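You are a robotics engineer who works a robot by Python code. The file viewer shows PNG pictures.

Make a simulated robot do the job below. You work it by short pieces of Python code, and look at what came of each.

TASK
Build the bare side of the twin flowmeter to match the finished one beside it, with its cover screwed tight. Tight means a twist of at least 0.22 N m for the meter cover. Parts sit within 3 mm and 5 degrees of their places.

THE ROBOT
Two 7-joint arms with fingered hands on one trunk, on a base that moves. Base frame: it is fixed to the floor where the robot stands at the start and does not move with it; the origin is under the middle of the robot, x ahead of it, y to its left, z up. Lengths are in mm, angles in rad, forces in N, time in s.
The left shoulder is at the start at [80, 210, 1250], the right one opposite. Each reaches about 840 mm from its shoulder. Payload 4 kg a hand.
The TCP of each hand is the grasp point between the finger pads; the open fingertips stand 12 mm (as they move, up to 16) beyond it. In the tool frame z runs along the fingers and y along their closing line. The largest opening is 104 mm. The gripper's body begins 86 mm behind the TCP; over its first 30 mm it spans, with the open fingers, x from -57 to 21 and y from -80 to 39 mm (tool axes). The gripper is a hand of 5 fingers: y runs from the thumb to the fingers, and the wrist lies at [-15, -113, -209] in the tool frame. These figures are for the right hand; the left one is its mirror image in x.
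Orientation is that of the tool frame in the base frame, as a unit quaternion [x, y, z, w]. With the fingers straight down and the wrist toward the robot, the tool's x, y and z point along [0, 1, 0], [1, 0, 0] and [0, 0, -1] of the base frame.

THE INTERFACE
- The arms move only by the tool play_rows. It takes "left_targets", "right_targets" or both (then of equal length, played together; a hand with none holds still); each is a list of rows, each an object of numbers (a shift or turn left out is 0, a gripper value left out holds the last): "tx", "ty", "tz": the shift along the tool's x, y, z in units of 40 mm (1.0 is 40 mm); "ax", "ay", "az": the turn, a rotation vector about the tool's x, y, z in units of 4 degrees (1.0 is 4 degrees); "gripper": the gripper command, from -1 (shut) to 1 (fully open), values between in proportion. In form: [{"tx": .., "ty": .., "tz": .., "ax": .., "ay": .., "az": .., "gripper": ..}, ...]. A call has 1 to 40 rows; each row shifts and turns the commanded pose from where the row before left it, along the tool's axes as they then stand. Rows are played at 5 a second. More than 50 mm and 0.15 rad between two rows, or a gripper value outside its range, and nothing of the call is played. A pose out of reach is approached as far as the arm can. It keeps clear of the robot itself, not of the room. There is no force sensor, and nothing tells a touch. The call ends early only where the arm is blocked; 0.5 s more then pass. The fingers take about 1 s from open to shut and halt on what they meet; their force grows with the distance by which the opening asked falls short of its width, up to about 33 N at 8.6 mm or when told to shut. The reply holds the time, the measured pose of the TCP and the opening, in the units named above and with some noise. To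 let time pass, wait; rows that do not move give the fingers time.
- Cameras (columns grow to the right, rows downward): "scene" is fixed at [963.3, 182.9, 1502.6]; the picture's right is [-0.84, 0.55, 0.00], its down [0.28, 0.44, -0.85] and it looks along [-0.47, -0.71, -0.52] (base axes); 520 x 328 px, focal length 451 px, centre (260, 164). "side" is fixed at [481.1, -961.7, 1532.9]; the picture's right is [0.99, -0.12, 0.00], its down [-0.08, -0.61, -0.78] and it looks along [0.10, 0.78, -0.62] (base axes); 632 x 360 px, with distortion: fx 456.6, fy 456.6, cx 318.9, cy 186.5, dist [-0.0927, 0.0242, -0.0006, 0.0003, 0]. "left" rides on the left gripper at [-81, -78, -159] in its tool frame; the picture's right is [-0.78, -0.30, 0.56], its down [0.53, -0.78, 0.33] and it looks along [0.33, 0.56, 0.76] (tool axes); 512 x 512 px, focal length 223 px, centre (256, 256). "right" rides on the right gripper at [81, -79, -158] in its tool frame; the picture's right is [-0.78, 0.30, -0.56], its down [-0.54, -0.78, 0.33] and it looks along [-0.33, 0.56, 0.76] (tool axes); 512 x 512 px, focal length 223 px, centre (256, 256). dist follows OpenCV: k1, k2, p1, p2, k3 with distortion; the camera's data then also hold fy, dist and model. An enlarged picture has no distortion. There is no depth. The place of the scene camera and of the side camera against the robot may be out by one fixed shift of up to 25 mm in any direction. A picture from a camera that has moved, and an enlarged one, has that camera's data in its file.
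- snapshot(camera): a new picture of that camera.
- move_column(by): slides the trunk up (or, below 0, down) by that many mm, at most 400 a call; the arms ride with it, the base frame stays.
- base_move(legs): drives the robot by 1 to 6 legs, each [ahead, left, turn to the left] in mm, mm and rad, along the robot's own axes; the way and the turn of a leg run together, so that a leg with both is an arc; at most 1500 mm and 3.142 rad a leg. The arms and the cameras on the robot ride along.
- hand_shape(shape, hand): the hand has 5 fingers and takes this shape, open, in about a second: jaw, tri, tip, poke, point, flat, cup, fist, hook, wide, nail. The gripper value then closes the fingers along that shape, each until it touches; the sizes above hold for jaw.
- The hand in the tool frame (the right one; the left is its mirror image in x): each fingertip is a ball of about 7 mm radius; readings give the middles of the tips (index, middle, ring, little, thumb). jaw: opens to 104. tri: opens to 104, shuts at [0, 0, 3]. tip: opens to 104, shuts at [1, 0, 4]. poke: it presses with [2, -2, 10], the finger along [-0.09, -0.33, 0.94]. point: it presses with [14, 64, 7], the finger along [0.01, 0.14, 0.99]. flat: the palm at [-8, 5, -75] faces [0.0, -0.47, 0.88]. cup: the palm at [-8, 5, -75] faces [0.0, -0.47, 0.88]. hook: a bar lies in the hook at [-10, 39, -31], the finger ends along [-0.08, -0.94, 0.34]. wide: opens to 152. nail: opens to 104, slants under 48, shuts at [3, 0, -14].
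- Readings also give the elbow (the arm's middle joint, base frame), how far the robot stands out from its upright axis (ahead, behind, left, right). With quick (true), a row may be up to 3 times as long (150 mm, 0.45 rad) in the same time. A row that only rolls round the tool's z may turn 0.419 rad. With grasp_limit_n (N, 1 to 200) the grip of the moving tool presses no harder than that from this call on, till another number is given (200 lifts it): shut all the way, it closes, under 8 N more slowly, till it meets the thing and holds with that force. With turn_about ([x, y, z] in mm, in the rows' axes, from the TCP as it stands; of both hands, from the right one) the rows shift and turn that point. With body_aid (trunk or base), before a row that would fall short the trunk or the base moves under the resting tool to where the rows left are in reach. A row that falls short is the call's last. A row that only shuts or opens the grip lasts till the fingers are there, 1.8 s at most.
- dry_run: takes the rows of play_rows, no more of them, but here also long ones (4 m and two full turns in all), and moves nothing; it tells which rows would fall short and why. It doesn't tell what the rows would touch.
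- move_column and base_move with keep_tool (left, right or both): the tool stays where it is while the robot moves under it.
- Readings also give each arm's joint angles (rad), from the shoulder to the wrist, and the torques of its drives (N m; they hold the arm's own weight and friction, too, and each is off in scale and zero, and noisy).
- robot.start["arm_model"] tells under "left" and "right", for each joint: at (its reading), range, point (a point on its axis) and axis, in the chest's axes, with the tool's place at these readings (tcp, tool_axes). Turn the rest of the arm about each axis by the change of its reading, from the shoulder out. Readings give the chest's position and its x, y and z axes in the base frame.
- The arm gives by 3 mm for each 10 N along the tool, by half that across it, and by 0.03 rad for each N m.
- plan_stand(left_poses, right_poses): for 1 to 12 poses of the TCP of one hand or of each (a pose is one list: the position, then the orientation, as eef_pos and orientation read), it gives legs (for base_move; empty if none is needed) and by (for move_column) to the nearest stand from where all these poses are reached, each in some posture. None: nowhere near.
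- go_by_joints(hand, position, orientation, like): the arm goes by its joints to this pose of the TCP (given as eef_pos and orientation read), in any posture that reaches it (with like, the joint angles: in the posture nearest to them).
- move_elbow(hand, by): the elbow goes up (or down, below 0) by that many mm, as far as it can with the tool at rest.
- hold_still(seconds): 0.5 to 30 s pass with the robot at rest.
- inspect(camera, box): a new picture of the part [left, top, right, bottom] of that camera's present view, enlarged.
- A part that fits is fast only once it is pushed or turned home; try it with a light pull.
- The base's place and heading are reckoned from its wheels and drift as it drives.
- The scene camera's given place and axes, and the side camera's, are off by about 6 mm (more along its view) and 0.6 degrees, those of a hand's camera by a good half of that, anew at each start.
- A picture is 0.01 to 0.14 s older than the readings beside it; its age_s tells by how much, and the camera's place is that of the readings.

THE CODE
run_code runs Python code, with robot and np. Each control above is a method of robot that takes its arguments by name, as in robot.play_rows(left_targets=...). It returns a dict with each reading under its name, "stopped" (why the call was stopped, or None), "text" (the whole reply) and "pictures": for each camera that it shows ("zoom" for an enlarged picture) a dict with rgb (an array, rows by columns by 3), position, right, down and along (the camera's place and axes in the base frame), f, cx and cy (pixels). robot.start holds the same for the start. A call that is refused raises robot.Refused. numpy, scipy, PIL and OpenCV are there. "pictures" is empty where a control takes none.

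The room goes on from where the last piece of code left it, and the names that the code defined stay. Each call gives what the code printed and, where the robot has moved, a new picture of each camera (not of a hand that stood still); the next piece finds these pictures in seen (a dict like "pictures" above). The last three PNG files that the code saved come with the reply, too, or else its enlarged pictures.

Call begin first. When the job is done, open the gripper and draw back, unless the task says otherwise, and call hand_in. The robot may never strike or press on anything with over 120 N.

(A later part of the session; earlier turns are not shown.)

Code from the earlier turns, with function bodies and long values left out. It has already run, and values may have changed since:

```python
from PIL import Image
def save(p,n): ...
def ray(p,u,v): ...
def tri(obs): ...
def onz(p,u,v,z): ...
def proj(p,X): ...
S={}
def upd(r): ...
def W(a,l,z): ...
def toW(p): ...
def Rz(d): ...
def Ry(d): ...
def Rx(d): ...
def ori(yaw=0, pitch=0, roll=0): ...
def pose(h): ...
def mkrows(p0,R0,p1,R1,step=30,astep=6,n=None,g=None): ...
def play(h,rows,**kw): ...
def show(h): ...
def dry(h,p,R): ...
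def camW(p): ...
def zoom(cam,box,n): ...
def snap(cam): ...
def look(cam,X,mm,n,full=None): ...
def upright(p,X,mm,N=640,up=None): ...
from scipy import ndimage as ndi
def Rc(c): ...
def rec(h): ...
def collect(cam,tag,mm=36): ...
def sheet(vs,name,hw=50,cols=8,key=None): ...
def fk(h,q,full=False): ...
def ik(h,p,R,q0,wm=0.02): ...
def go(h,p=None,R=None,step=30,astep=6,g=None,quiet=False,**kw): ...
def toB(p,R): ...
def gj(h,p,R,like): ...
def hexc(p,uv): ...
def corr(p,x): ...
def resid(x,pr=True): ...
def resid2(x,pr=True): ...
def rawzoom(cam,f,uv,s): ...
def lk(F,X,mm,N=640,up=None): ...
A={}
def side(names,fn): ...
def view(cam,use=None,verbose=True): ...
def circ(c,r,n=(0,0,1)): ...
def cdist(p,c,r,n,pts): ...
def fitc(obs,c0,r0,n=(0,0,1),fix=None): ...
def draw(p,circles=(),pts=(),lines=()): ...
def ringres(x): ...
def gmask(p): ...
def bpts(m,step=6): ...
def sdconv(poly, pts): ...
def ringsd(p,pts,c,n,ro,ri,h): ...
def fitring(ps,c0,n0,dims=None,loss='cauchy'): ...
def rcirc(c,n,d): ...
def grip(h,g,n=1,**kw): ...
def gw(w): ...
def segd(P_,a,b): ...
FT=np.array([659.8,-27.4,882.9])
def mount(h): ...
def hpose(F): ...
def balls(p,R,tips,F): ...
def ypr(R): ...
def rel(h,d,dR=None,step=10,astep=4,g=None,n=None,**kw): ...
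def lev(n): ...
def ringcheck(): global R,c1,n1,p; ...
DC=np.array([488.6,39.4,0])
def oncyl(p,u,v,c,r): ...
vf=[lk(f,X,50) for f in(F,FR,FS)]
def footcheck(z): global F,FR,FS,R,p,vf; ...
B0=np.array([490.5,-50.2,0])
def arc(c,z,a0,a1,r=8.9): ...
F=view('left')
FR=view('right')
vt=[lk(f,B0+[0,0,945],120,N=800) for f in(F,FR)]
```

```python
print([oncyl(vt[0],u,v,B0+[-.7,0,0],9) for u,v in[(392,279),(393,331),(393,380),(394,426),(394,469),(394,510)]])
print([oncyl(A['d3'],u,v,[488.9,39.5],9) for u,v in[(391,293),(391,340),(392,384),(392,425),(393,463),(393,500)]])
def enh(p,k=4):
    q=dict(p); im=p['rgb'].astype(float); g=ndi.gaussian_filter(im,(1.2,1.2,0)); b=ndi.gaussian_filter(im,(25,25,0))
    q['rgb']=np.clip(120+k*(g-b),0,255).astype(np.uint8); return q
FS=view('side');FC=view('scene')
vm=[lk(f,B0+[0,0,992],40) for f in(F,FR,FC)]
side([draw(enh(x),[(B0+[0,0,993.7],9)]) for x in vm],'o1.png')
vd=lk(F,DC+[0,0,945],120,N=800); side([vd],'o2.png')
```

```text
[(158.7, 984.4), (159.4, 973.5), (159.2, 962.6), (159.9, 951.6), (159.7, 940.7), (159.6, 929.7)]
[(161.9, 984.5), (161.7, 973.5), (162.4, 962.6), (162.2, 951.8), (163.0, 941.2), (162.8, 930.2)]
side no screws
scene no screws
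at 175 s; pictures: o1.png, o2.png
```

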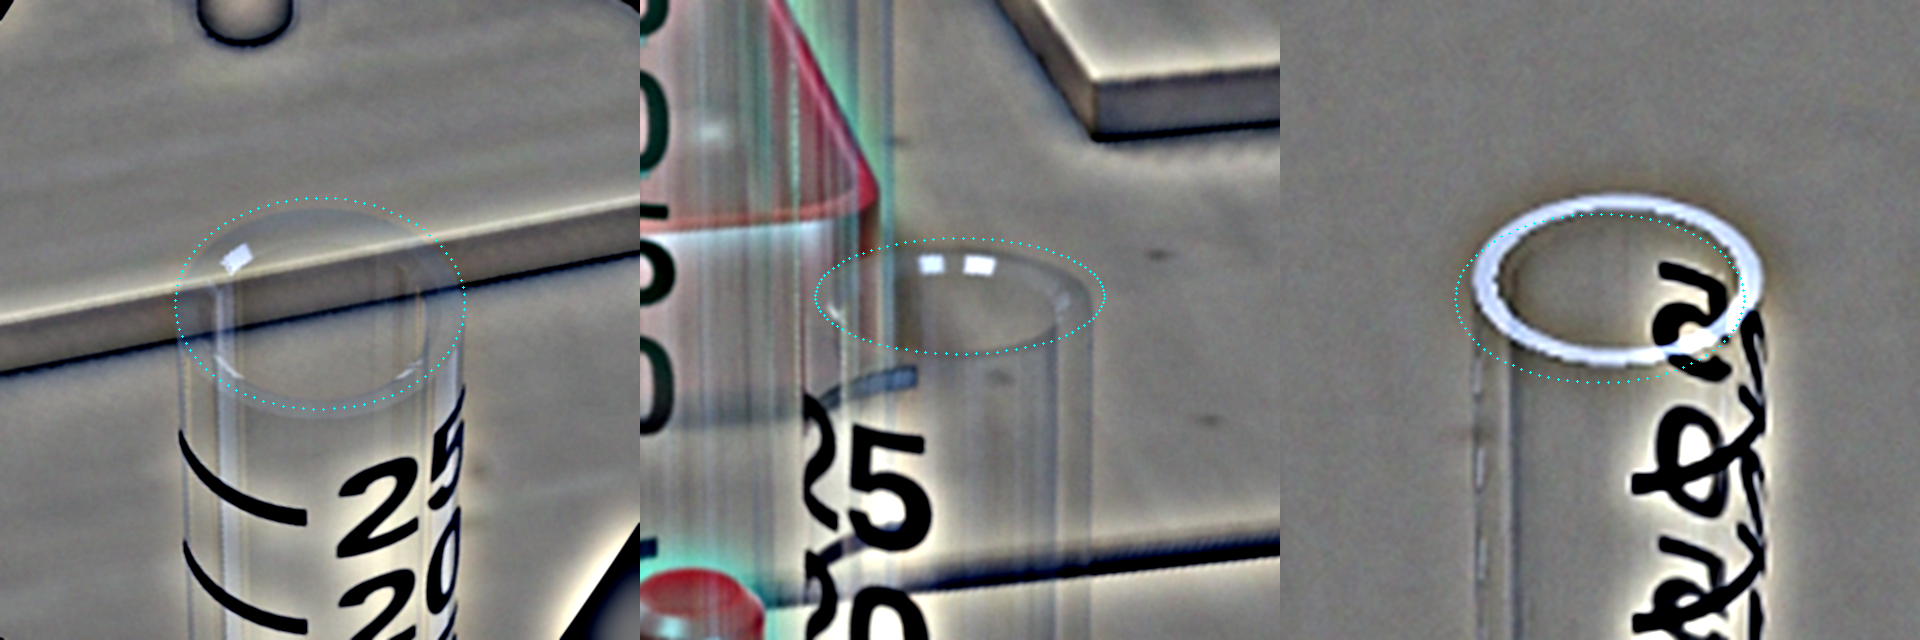

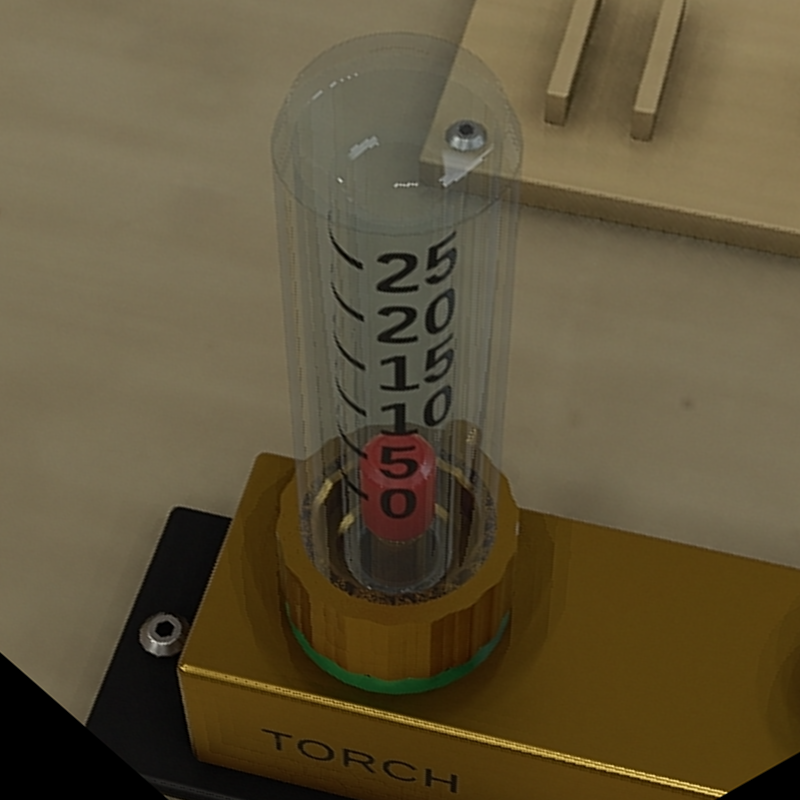

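```python
go('left',[600,-10,1070],ori(-5,10),g=gw(32))
go('left',[659.3,-27.4,960],ori(0,0),step=20)
go('left',[659.3,-27.4,910],ori(0,0),step=10); upd(robot.hold_still(seconds=0.5))
F=view('left'); p,R=hpose(F); print(p.round(1),ypr(R))
tgt=np.array([659.3,-27.4,884.3])
rel('left',tgt-p,step=6); upd(robot.hold_still(seconds=0.5)); show('left')
F=view('left'); p,R=hpose(F); print(p.round(1),ypr(R),S['left_fingertips'])
tips=[[-8.7,22.8,4.1],[8.7,22.8,4.1],[0,-23.4,2.8]]
X=FT-[0,0,3]
vs=[lk(F,X,70),lk(view('right'),X,70),lk(view('scene'),X,70)]
side([draw(x,balls(p,R,tips,x)+[(FT-[0,0,3],6)]) for x in vs],'o1.png')
```

```text
left W [ 599.4   -8.1 1071.9] ypr [-5.01  9.78  0.08] w 32.4 q [0.241, 1.778, -1.77, 1.471, 0.986, -1.11, 1.367] elb [ 360.  302. 1313.]
left W [660.5 -30.5 958.6] ypr [-0.3 -0.   0. ] w 32.4 q [-0.005, 1.529, -1.827, 0.916, 1.091, -0.995, 1.154] elb [ 381.  228. 1238.]
left W [660.  -26.8 911. ] ypr [0.36 0.06 0.1 ] w 32.4 q [-0.024, 1.435, -1.847, 0.86, 1.018, -0.934, 1.192] elb [ 376.  223. 1211.]
left reg ['s1', 's2'] [-0.3  -0.73 -0.96  0.05 -0.01  0.06] res [-0.04 -0.01  0.03 -0.01]
[660.4 -26.7 911. ] [0.31 0.12 0.11]
left W [659.7 -26.1 884.1] ypr [0.36 0.06 0.1 ] w 32.4 q [-0.044, 1.41, -1.895, 0.829, 1.021, -0.888, 1.218] elb [ 377.  221. 1204.]
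left reg ['s1', 's2'] [-1.27 -0.37 -1.12  0.02 -0.04  0.05] res [-0.04 -0.    0.02 -0.01]
[659.5 -27.1 884.5] [0.35 0.11 0.19] [[-9.1, 23.0, 3.9], [9.8, 22.2, 3.5], [25.4, -6.5, -54.7], [36.1, -7.5, -62.7], [0.7, -23.9, 3.2]]
right reg ['s1', 's2'] [ 0.04  0.12 -2.91  0.01 -0.05  0.01] res [-0.03 -0.05  0.03  0.06]
scene no screws
at 182 s; pictures: scene, left, side, o1.png
```

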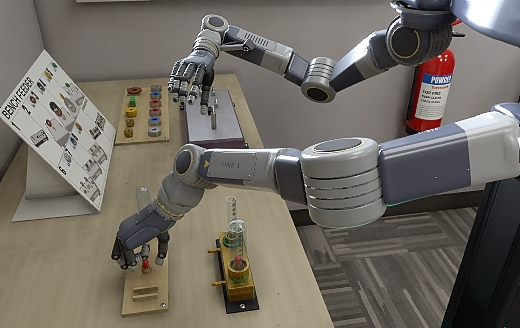

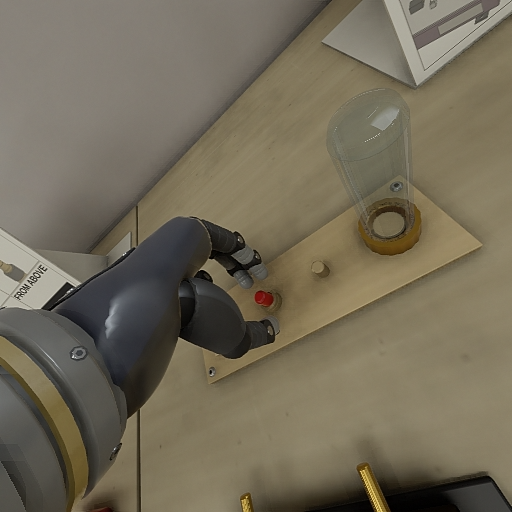

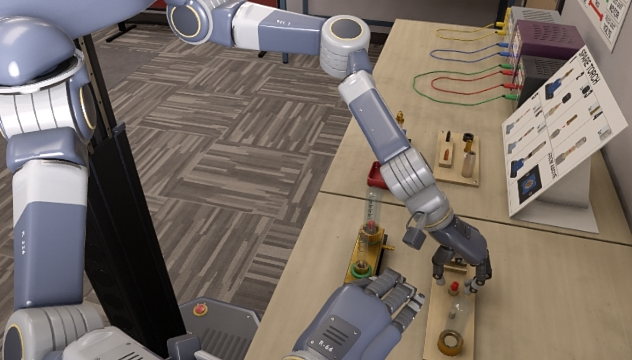

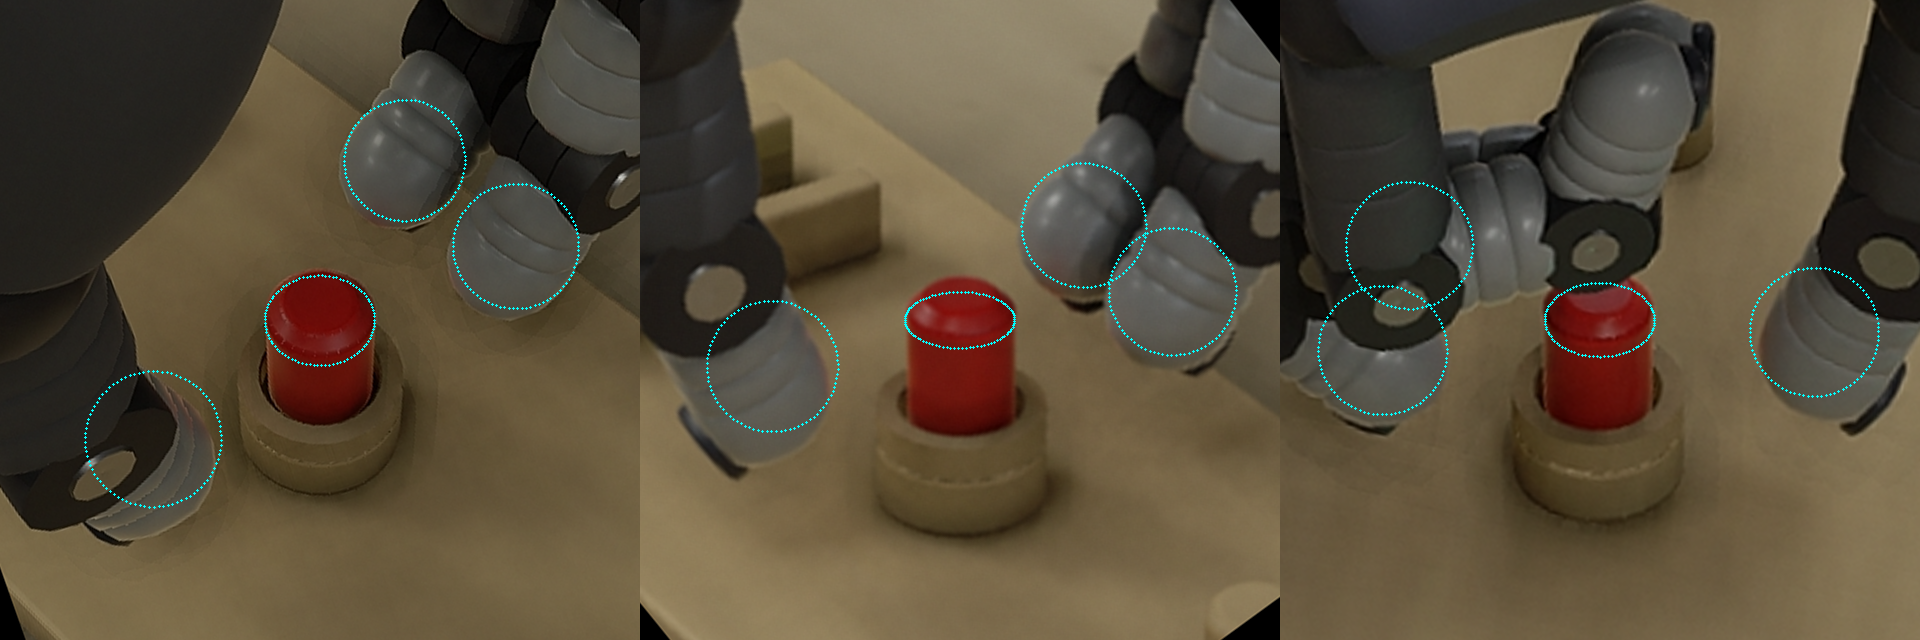

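```python
grip('left',gw(20),2)
grip('left',-1,1,grasp_limit_n=4); upd(robot.hold_still(seconds=1.0)); show('left'); print(S['left_fingertips'])
vs=[lk(view(c,verbose=False),X,60) for c in('left','right','scene')]; side(vs,'o1.png')
rel('left',[0,0,20],step=4); upd(robot.hold_still(seconds=0.7)); show('left'); print(S['left_fingertips'])
X2=X+[0,0,20]
vs=[lk(view(c,verbose=False),X2,60) for c in('left','right','scene')]; side([draw(x,[(FT+[0,0,18.2],6),(FT+[0,0,3.8],6)]) for x in vs],'o2.png')
```

```text
left W [659.5 -26.2 884. ] ypr [0.36 0.06 0.1 ] w 6.3 q [-0.044, 1.41, -1.895, 0.829, 1.021, -0.888, 1.218] elb [ 377.  221. 1204.]
[[-9.0, 10.2, 3.9], [9.0, 9.4, 4.0], [25.4, -5.5, -60.0], [35.4, -7.0, -66.0], [-0.4, -10.1, 3.0]]
left W [658.3 -25.2 902.7] ypr [0.36 0.06 0.1 ] w 5.1 q [-0.026, 1.443, -1.873, 0.867, 1.031, -0.925, 1.206] elb [ 380.  219. 1206.]
[[-9.0, 10.2, 3.9], [7.6, 8.6, 4.0], [26.0, -6.2, -60.9], [35.8, -7.1, -67.2], [-0.4, -10.1, 3.0]]
at 188 s; pictures: scene, left, side, o1.png, o2.png
```

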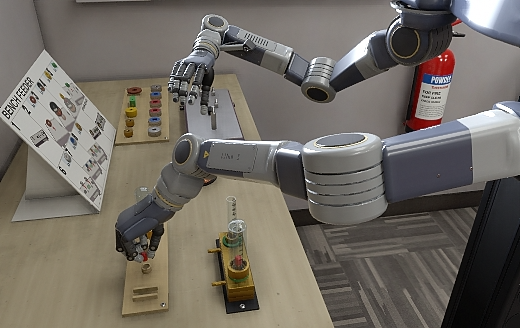

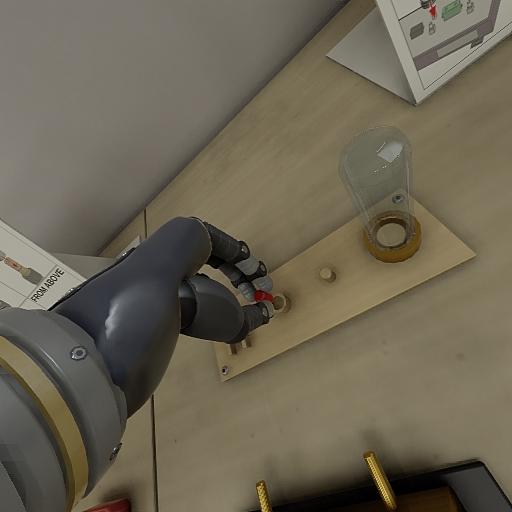

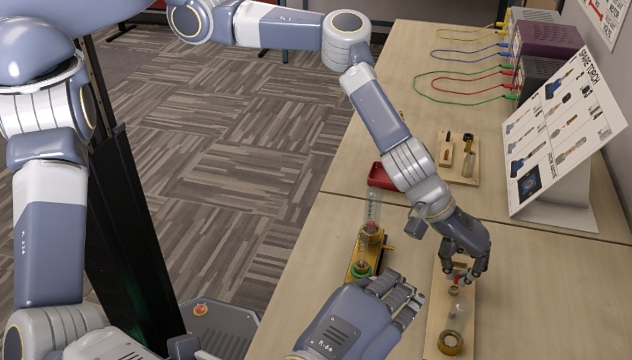

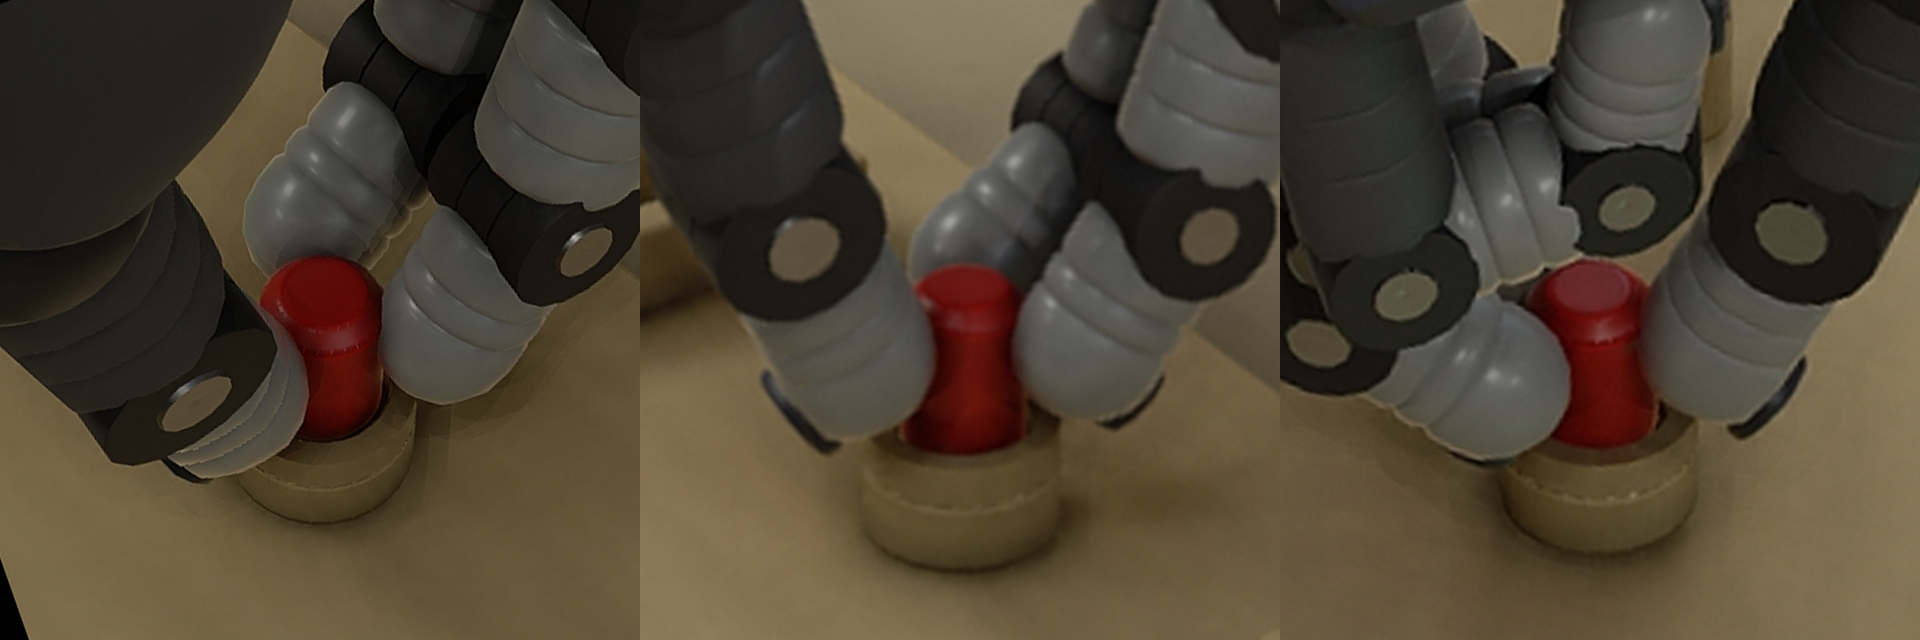

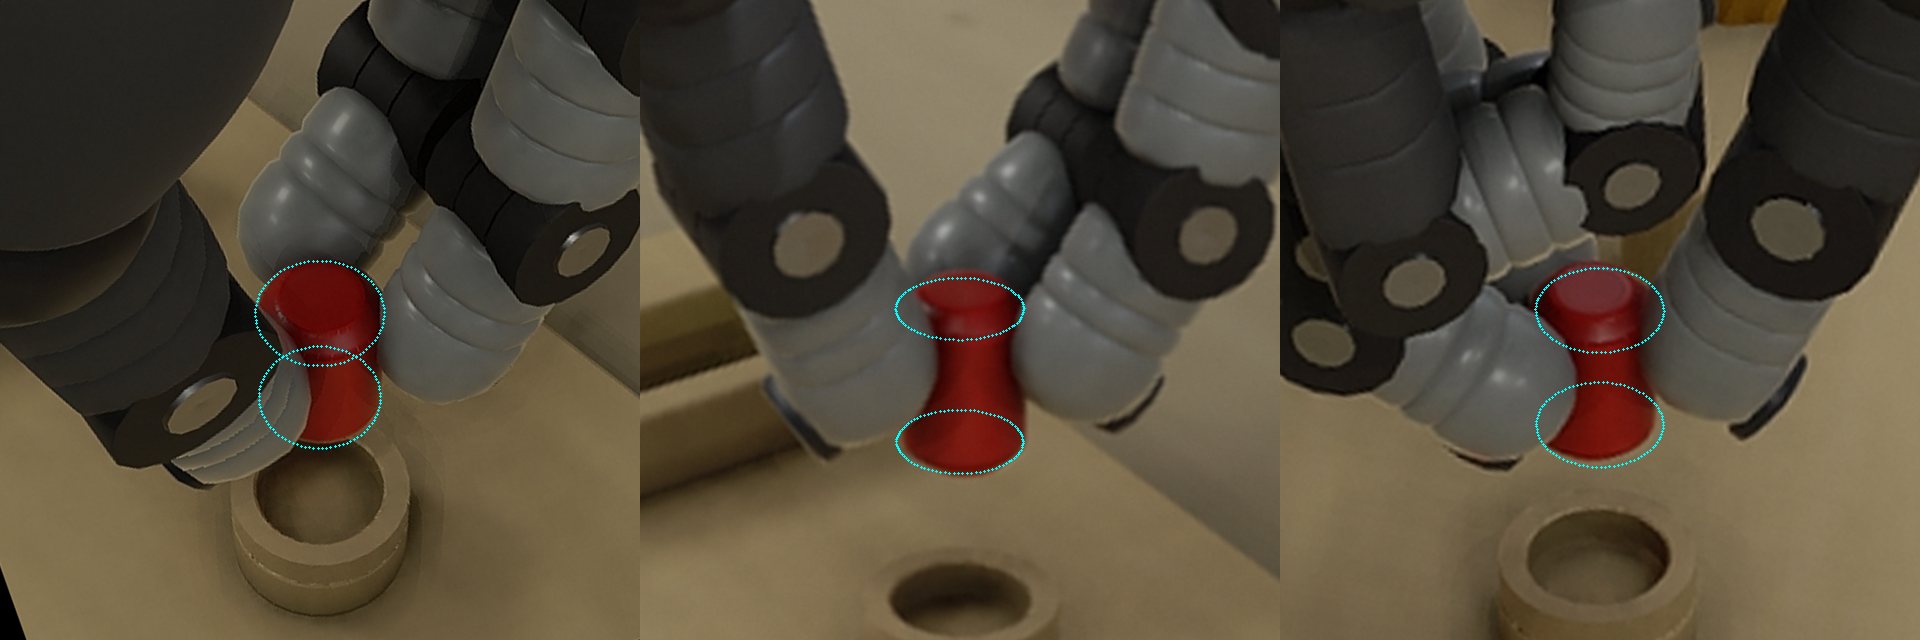

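```python
go('left',[655,-30,1050],ori(0,0),step=15)
go('left',[489.5,-50,1045],ori(0,0),step=15); upd(robot.hold_still(seconds=0.5))
F=view('left'); p,R=hpose(F); print(p.round(1),ypr(R))
MO=np.array([489.7,-50.2,993.7])
rel('left',MO+[-0.5,0.2,19.5+4]-p,step=6); upd(robot.hold_still(seconds=0.5)); show('left')
def floatcheck(h):
    global vf,p,R
    F=view('left'); p,R=hpose(F); print(p.round(1),ypr(R))
    vf=[lk(f,MO+[0,0,4],44) for f in(F,view('right',verbose=False),view('scene',verbose=False))]
    Image.fromarray(np.vstack([np.hstack([draw(x,[(MO,9),(MO+[0,0,h+1.8],6)])['rgb'] for x in vf]),np.hstack([enh(x,3)['rgb'] for x in vf])])).save('o1.png')
floatcheck(4)
```

```text
left W [ 654.8  -31.  1051.5] ypr [-0.15 -0.03 -0.25] w 5.0 q [0.024, 1.688, -1.73, 0.981, 1.196, -1.141, 1.08] elb [ 374.  240. 1286.]
left W [ 488.8  -49.5 1043.8] ypr [-0.05  0.06  0.1 ] w 5.0 q [0.099, 1.782, -1.749, 1.635, 1.112, -1.375, 1.625] elb [ 370.  259. 1314.]
left reg ['s2', 's4'] [-0.06 -0.7   0.07  0.15  0.01  0.02] res [ 0.03 -0.01 -0.03 -0.01]
[ 489.1  -50.3 1043.8] [-0.12  0.02  0.14]
left W [ 490.3  -50.8 1018.6] ypr [-0.05 -0.    0.  ] w 5.0 q [0.091, 1.724, -1.789, 1.627, 1.051, -1.349, 1.651] elb [ 374.  257. 1298.]
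left reg ['s2', 's4'] [ 0.3  -0.09 -0.89  0.08  0.11  0.05] res [ 0.03 -0.04 -0.02  0.03]
[ 490.7  -51.  1018.1] [-0.11 -0.01  0.2 ]
at 195 s; pictures: scene, left, side, o1.png
```

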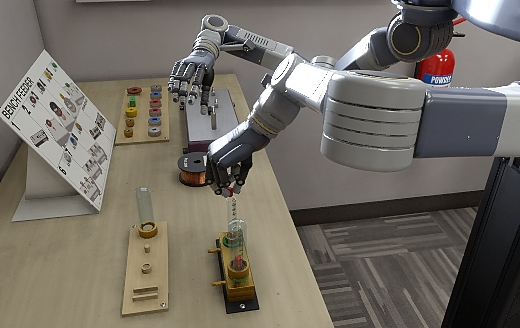

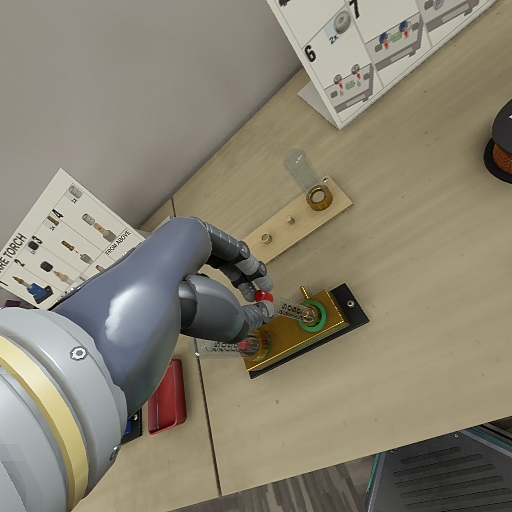

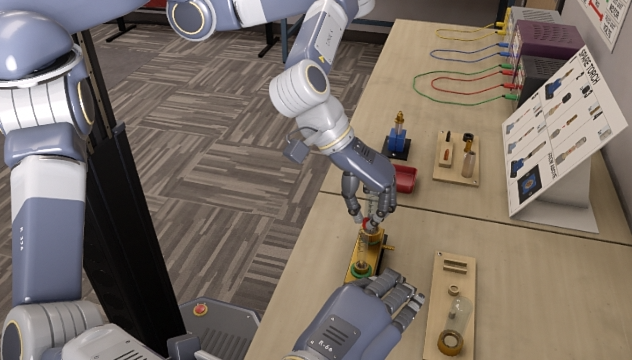

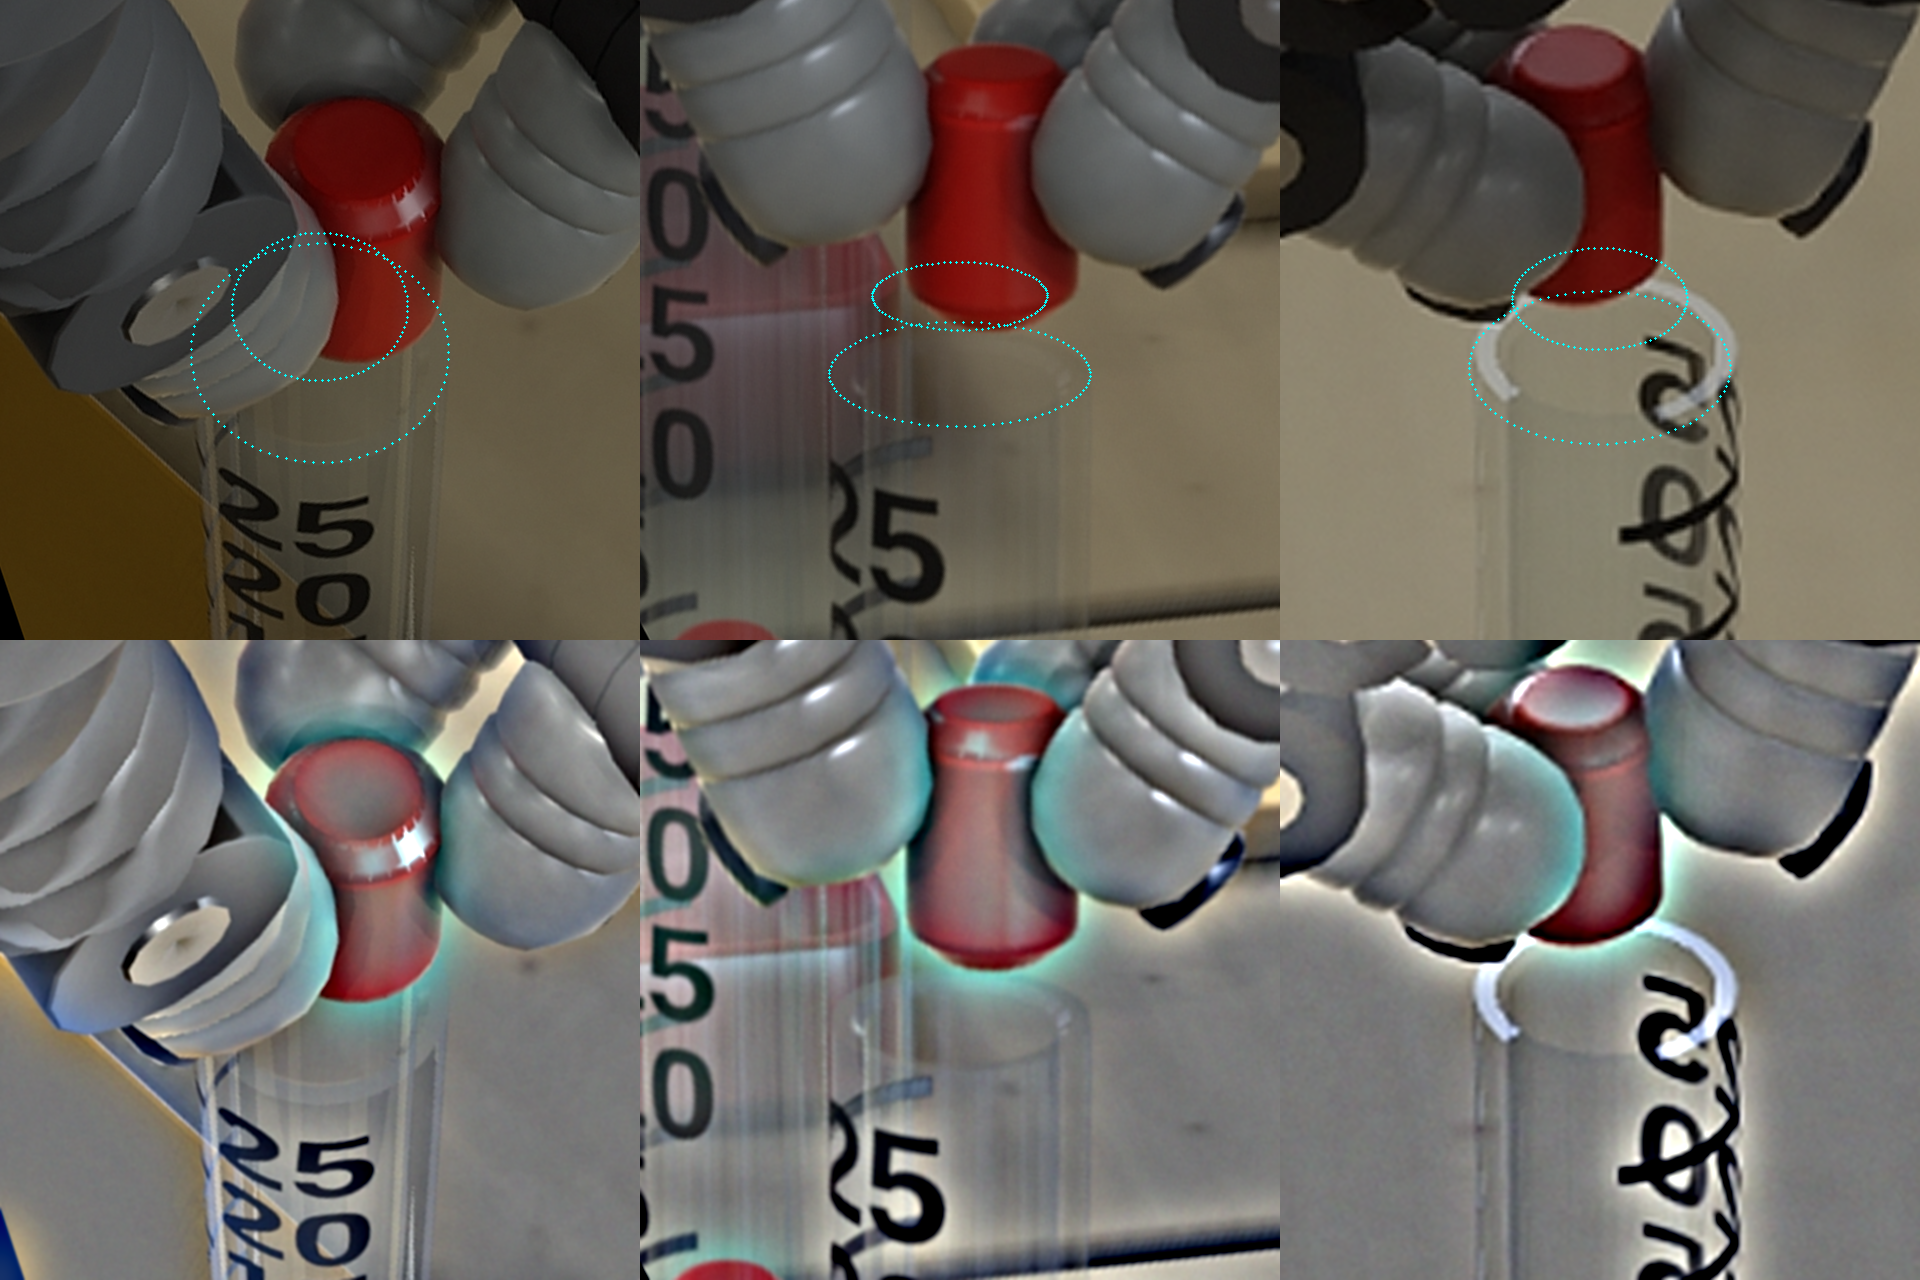

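```python
rel('left',[-2.0,1.2,-1],n=2); rel('left',[0,0,-2.5],n=2); upd(robot.hold_still(seconds=0.5)); floatcheck(1.5)
```

```text
left reg ['s2'] [ 0.88 -0.04 -0.18  0.01  0.11  0.02] res [ 0.02 -0.  ]
[ 488.2  -49.2 1013.8] [-0.13 -0.01 -0.01]
at 197 s; pictures: scene, left, side, o1.png
```

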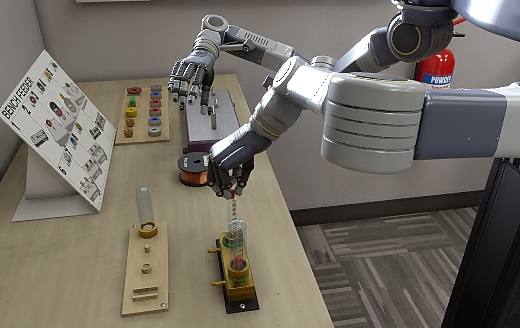

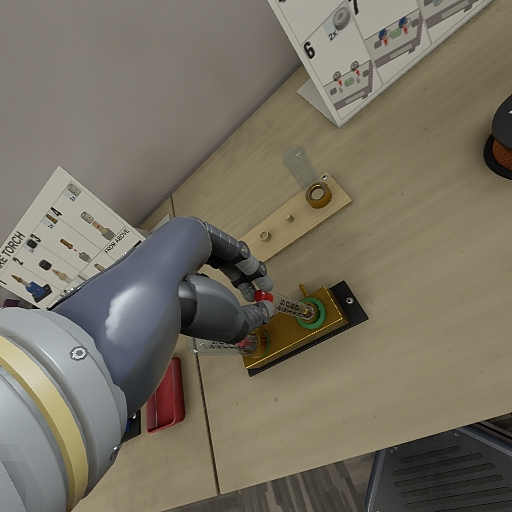

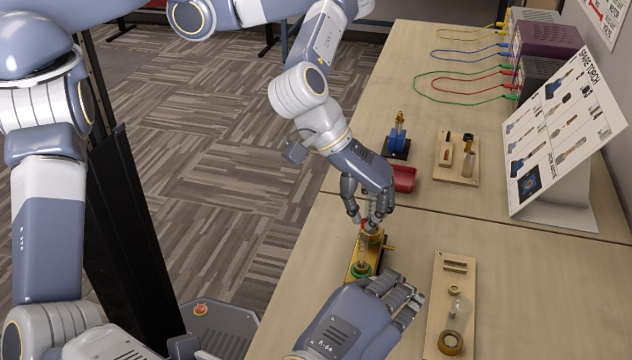

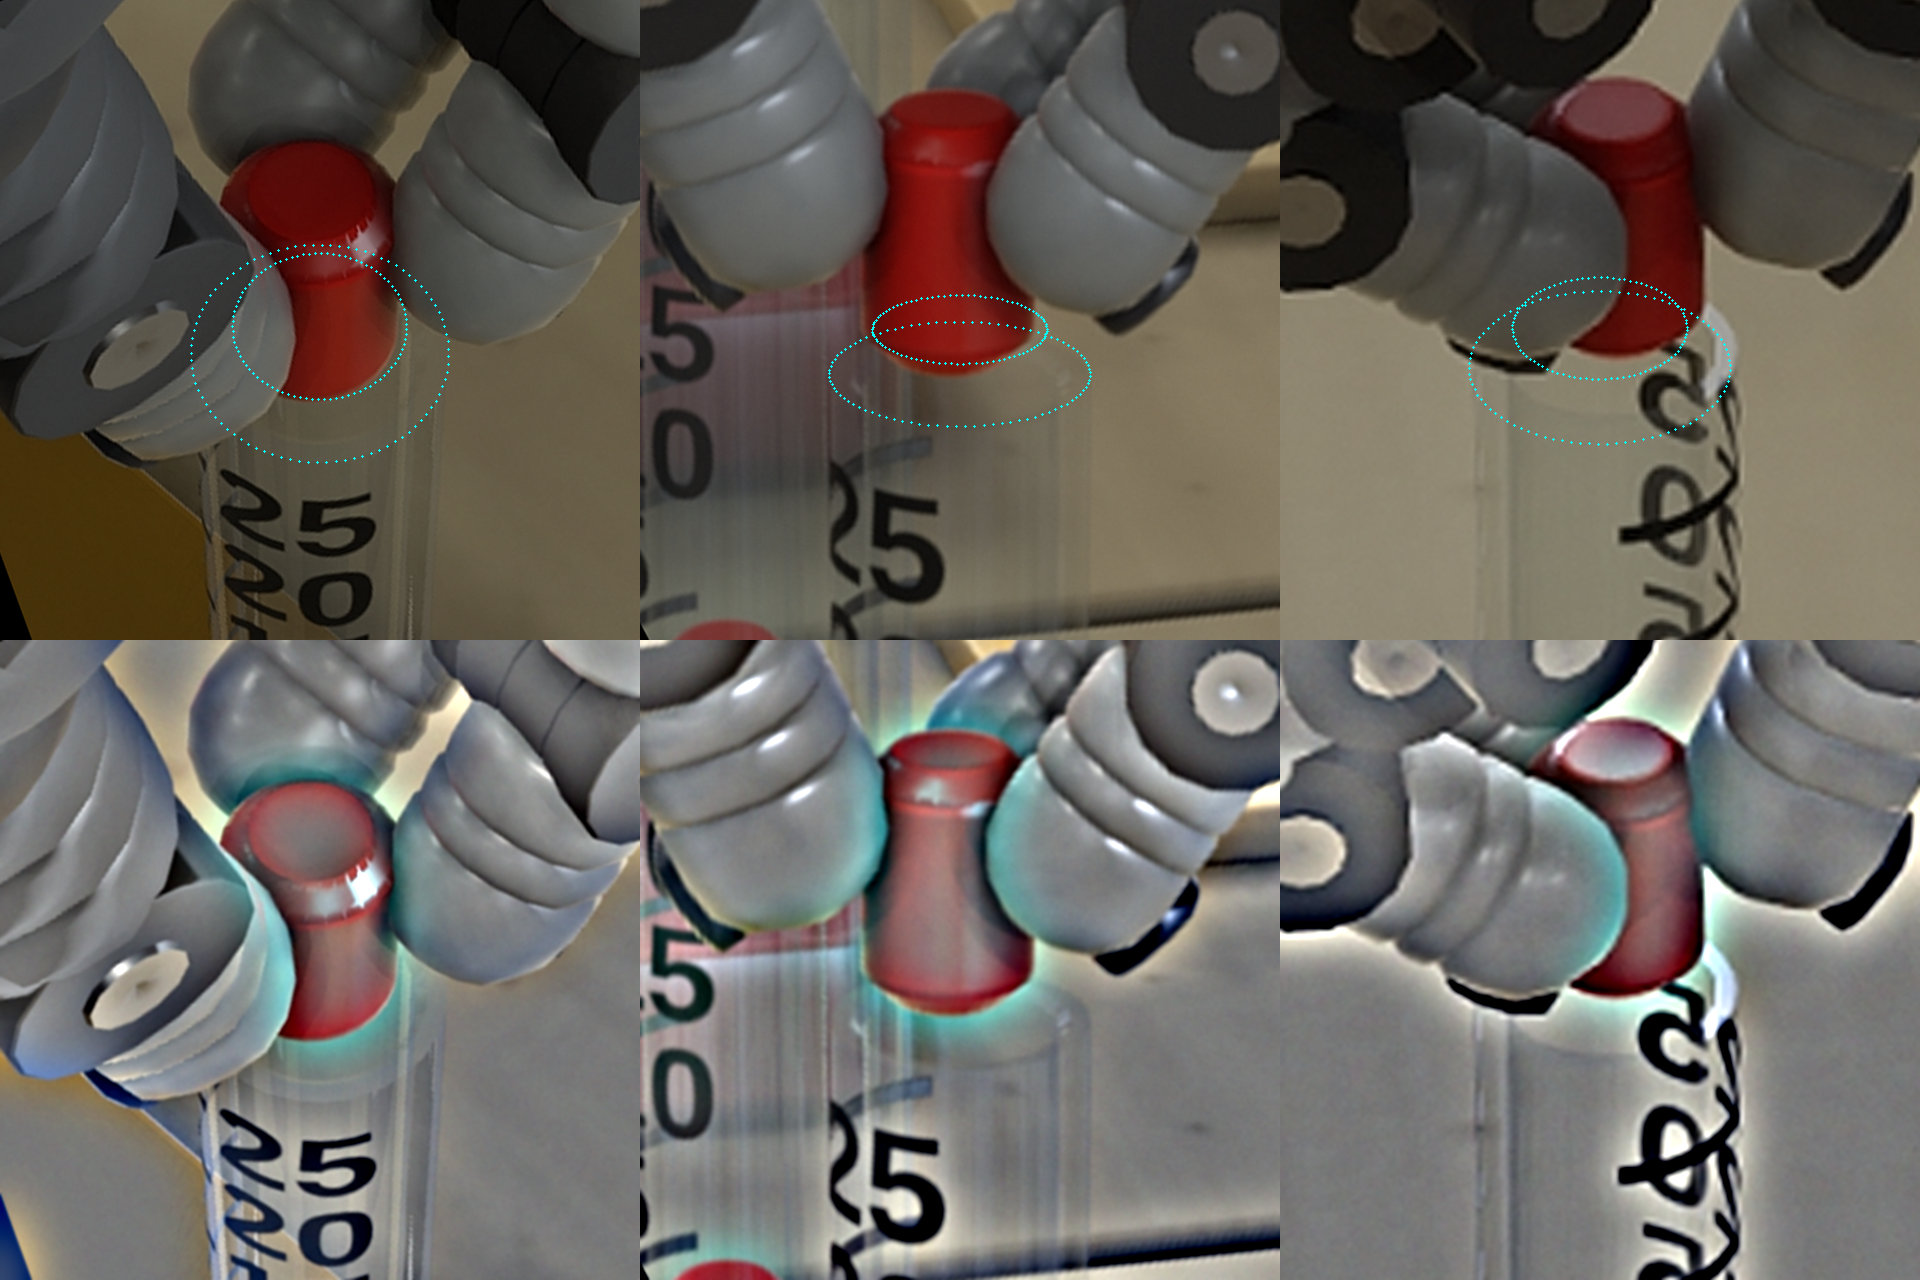

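```python
rel('left',[0.6,0,-1],n=1); rel('left',[0,0,-5],n=4); upd(robot.hold_still(seconds=0.5)); floatcheck(-5)
```

```text
left reg ['s2', 's4'] [ 0.2  -0.01 -0.93  0.07  0.08  0.06] res [ 0.03 -0.04 -0.02  0.04]
[ 488.6  -49.  1007.8] [-0.12 -0.02  0.1 ]
at 199 s; pictures: scene, left, side, o1.png
```

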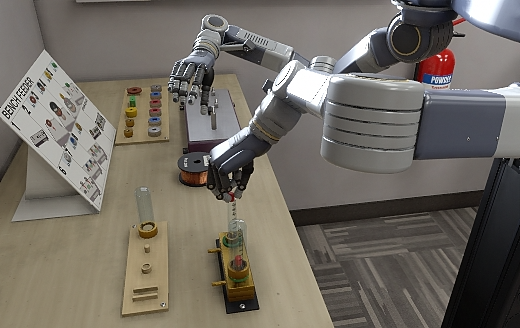

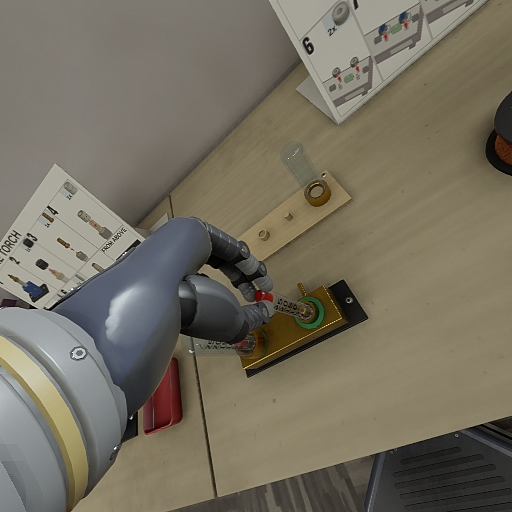

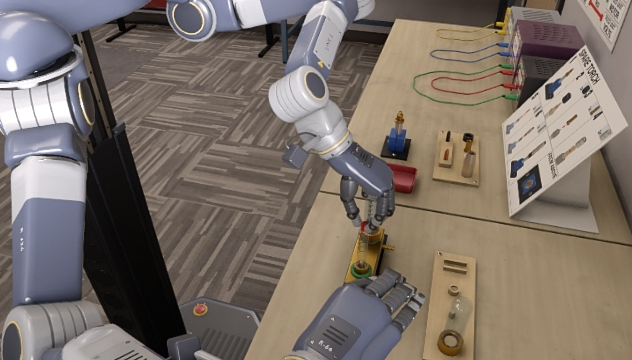

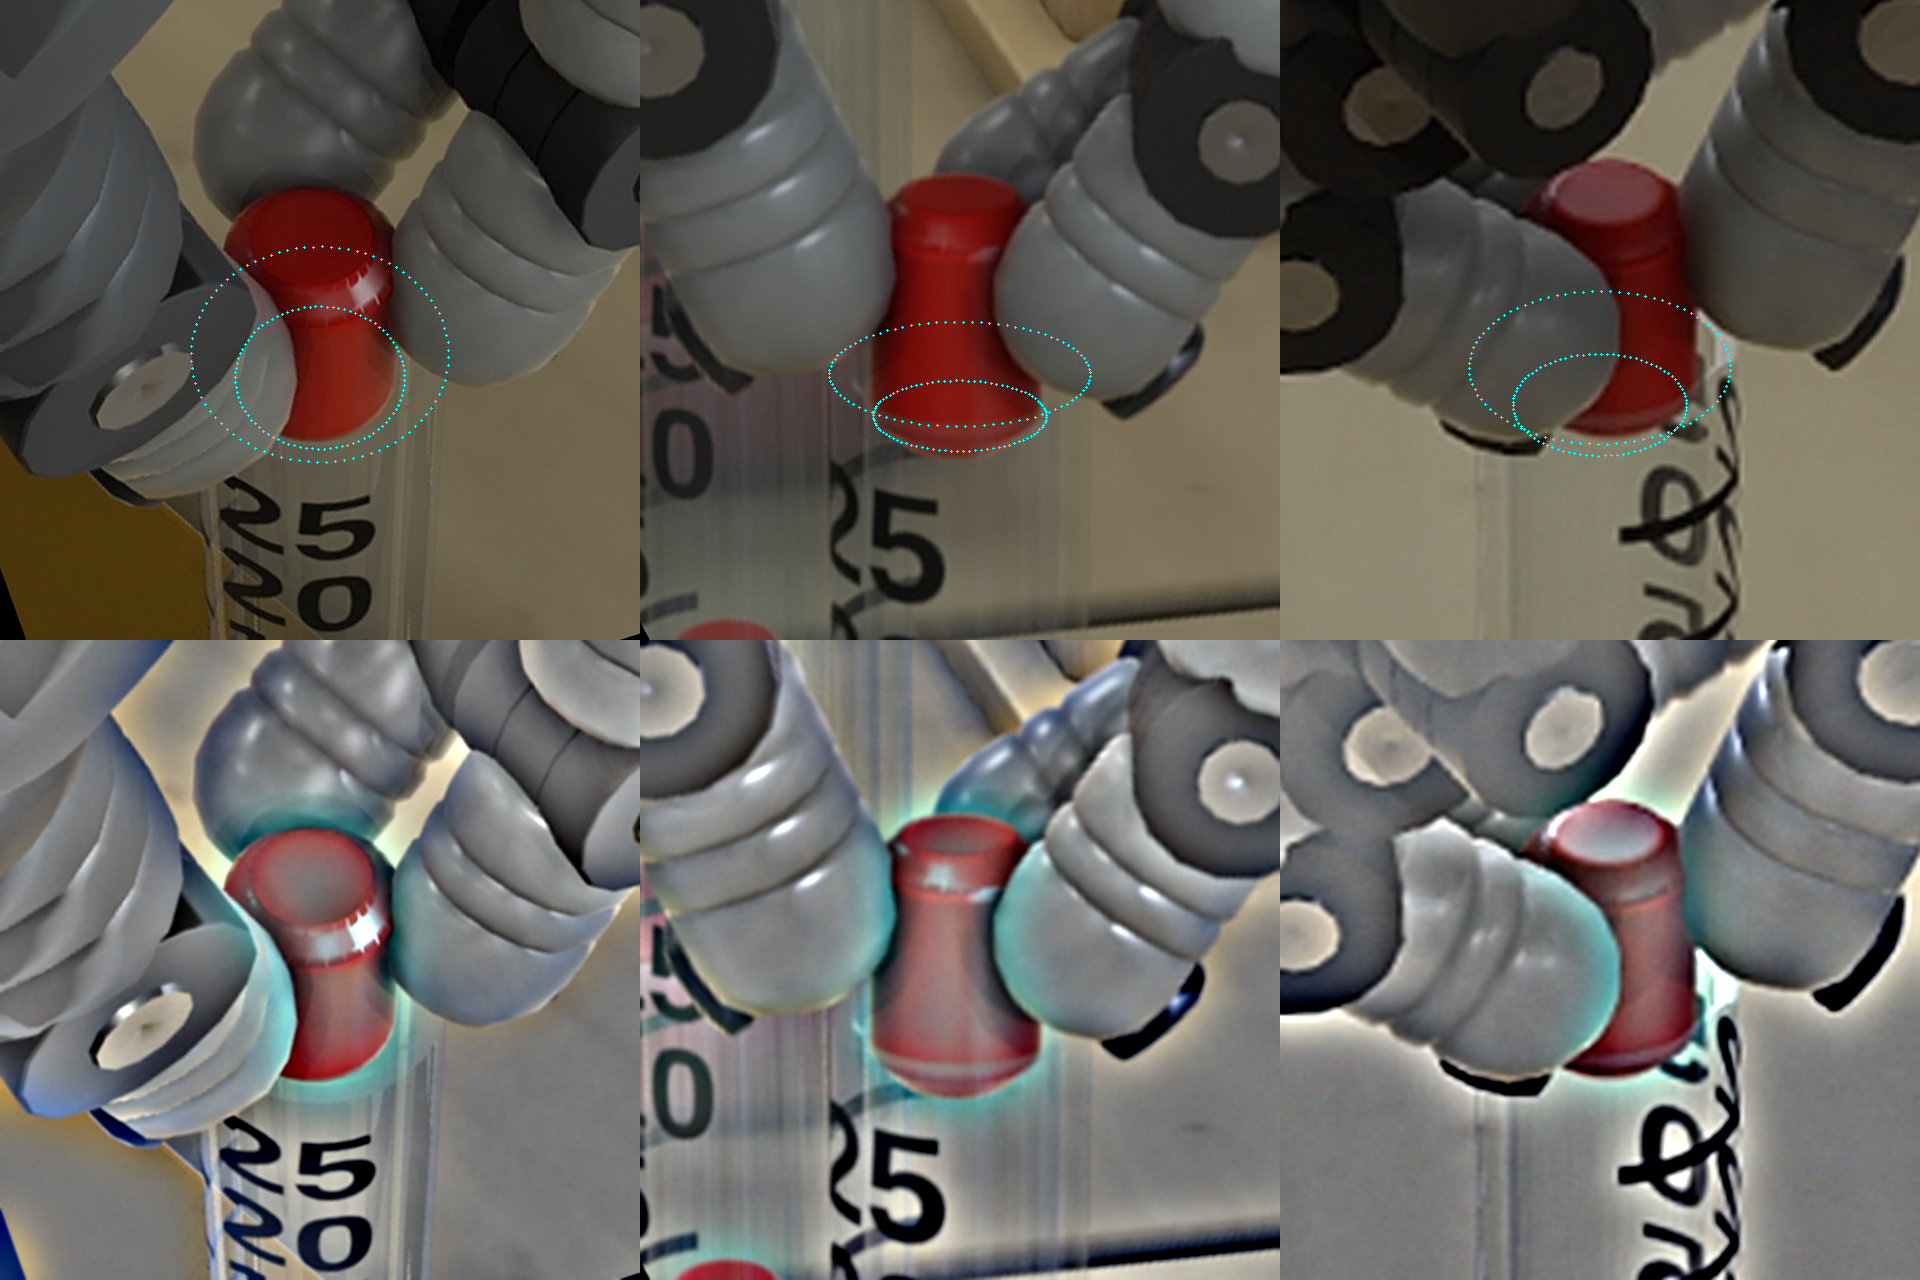

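```python
rel('left',[0.2,-0.1,-0.8],n=1); upd(robot.hold_still(seconds=0.5))
grip('left',gw(18),2); upd(robot.hold_still(seconds=1.0)); show('left')
F=view('left');FR=view('right')
side([lk(f,B0+[0,0,950],140,N=800) for f in(F,FR)],'o1.png')
```

```text
left W [ 488.8  -49.  1007.8] ypr [-0.05 -0.    0.  ] w 17.0 q [0.091, 1.716, -1.817, 1.634, 1.037, -1.332, 1.674] elb [ 373.  260. 1296.]
left reg ['s2'] [ 0.31 -0.37 -0.21  0.06  0.05  0.  ] res [ 0.01 -0.01]
right reg ['s1', 's2', 's4'] [ 0.26 -0.1  -2.71 -0.01 -0.07  0.05] res [-0.08 -0.03  0.06  0.14  0.03 -0.08]
at 203 s; pictures: scene, left, side, o1.png
```

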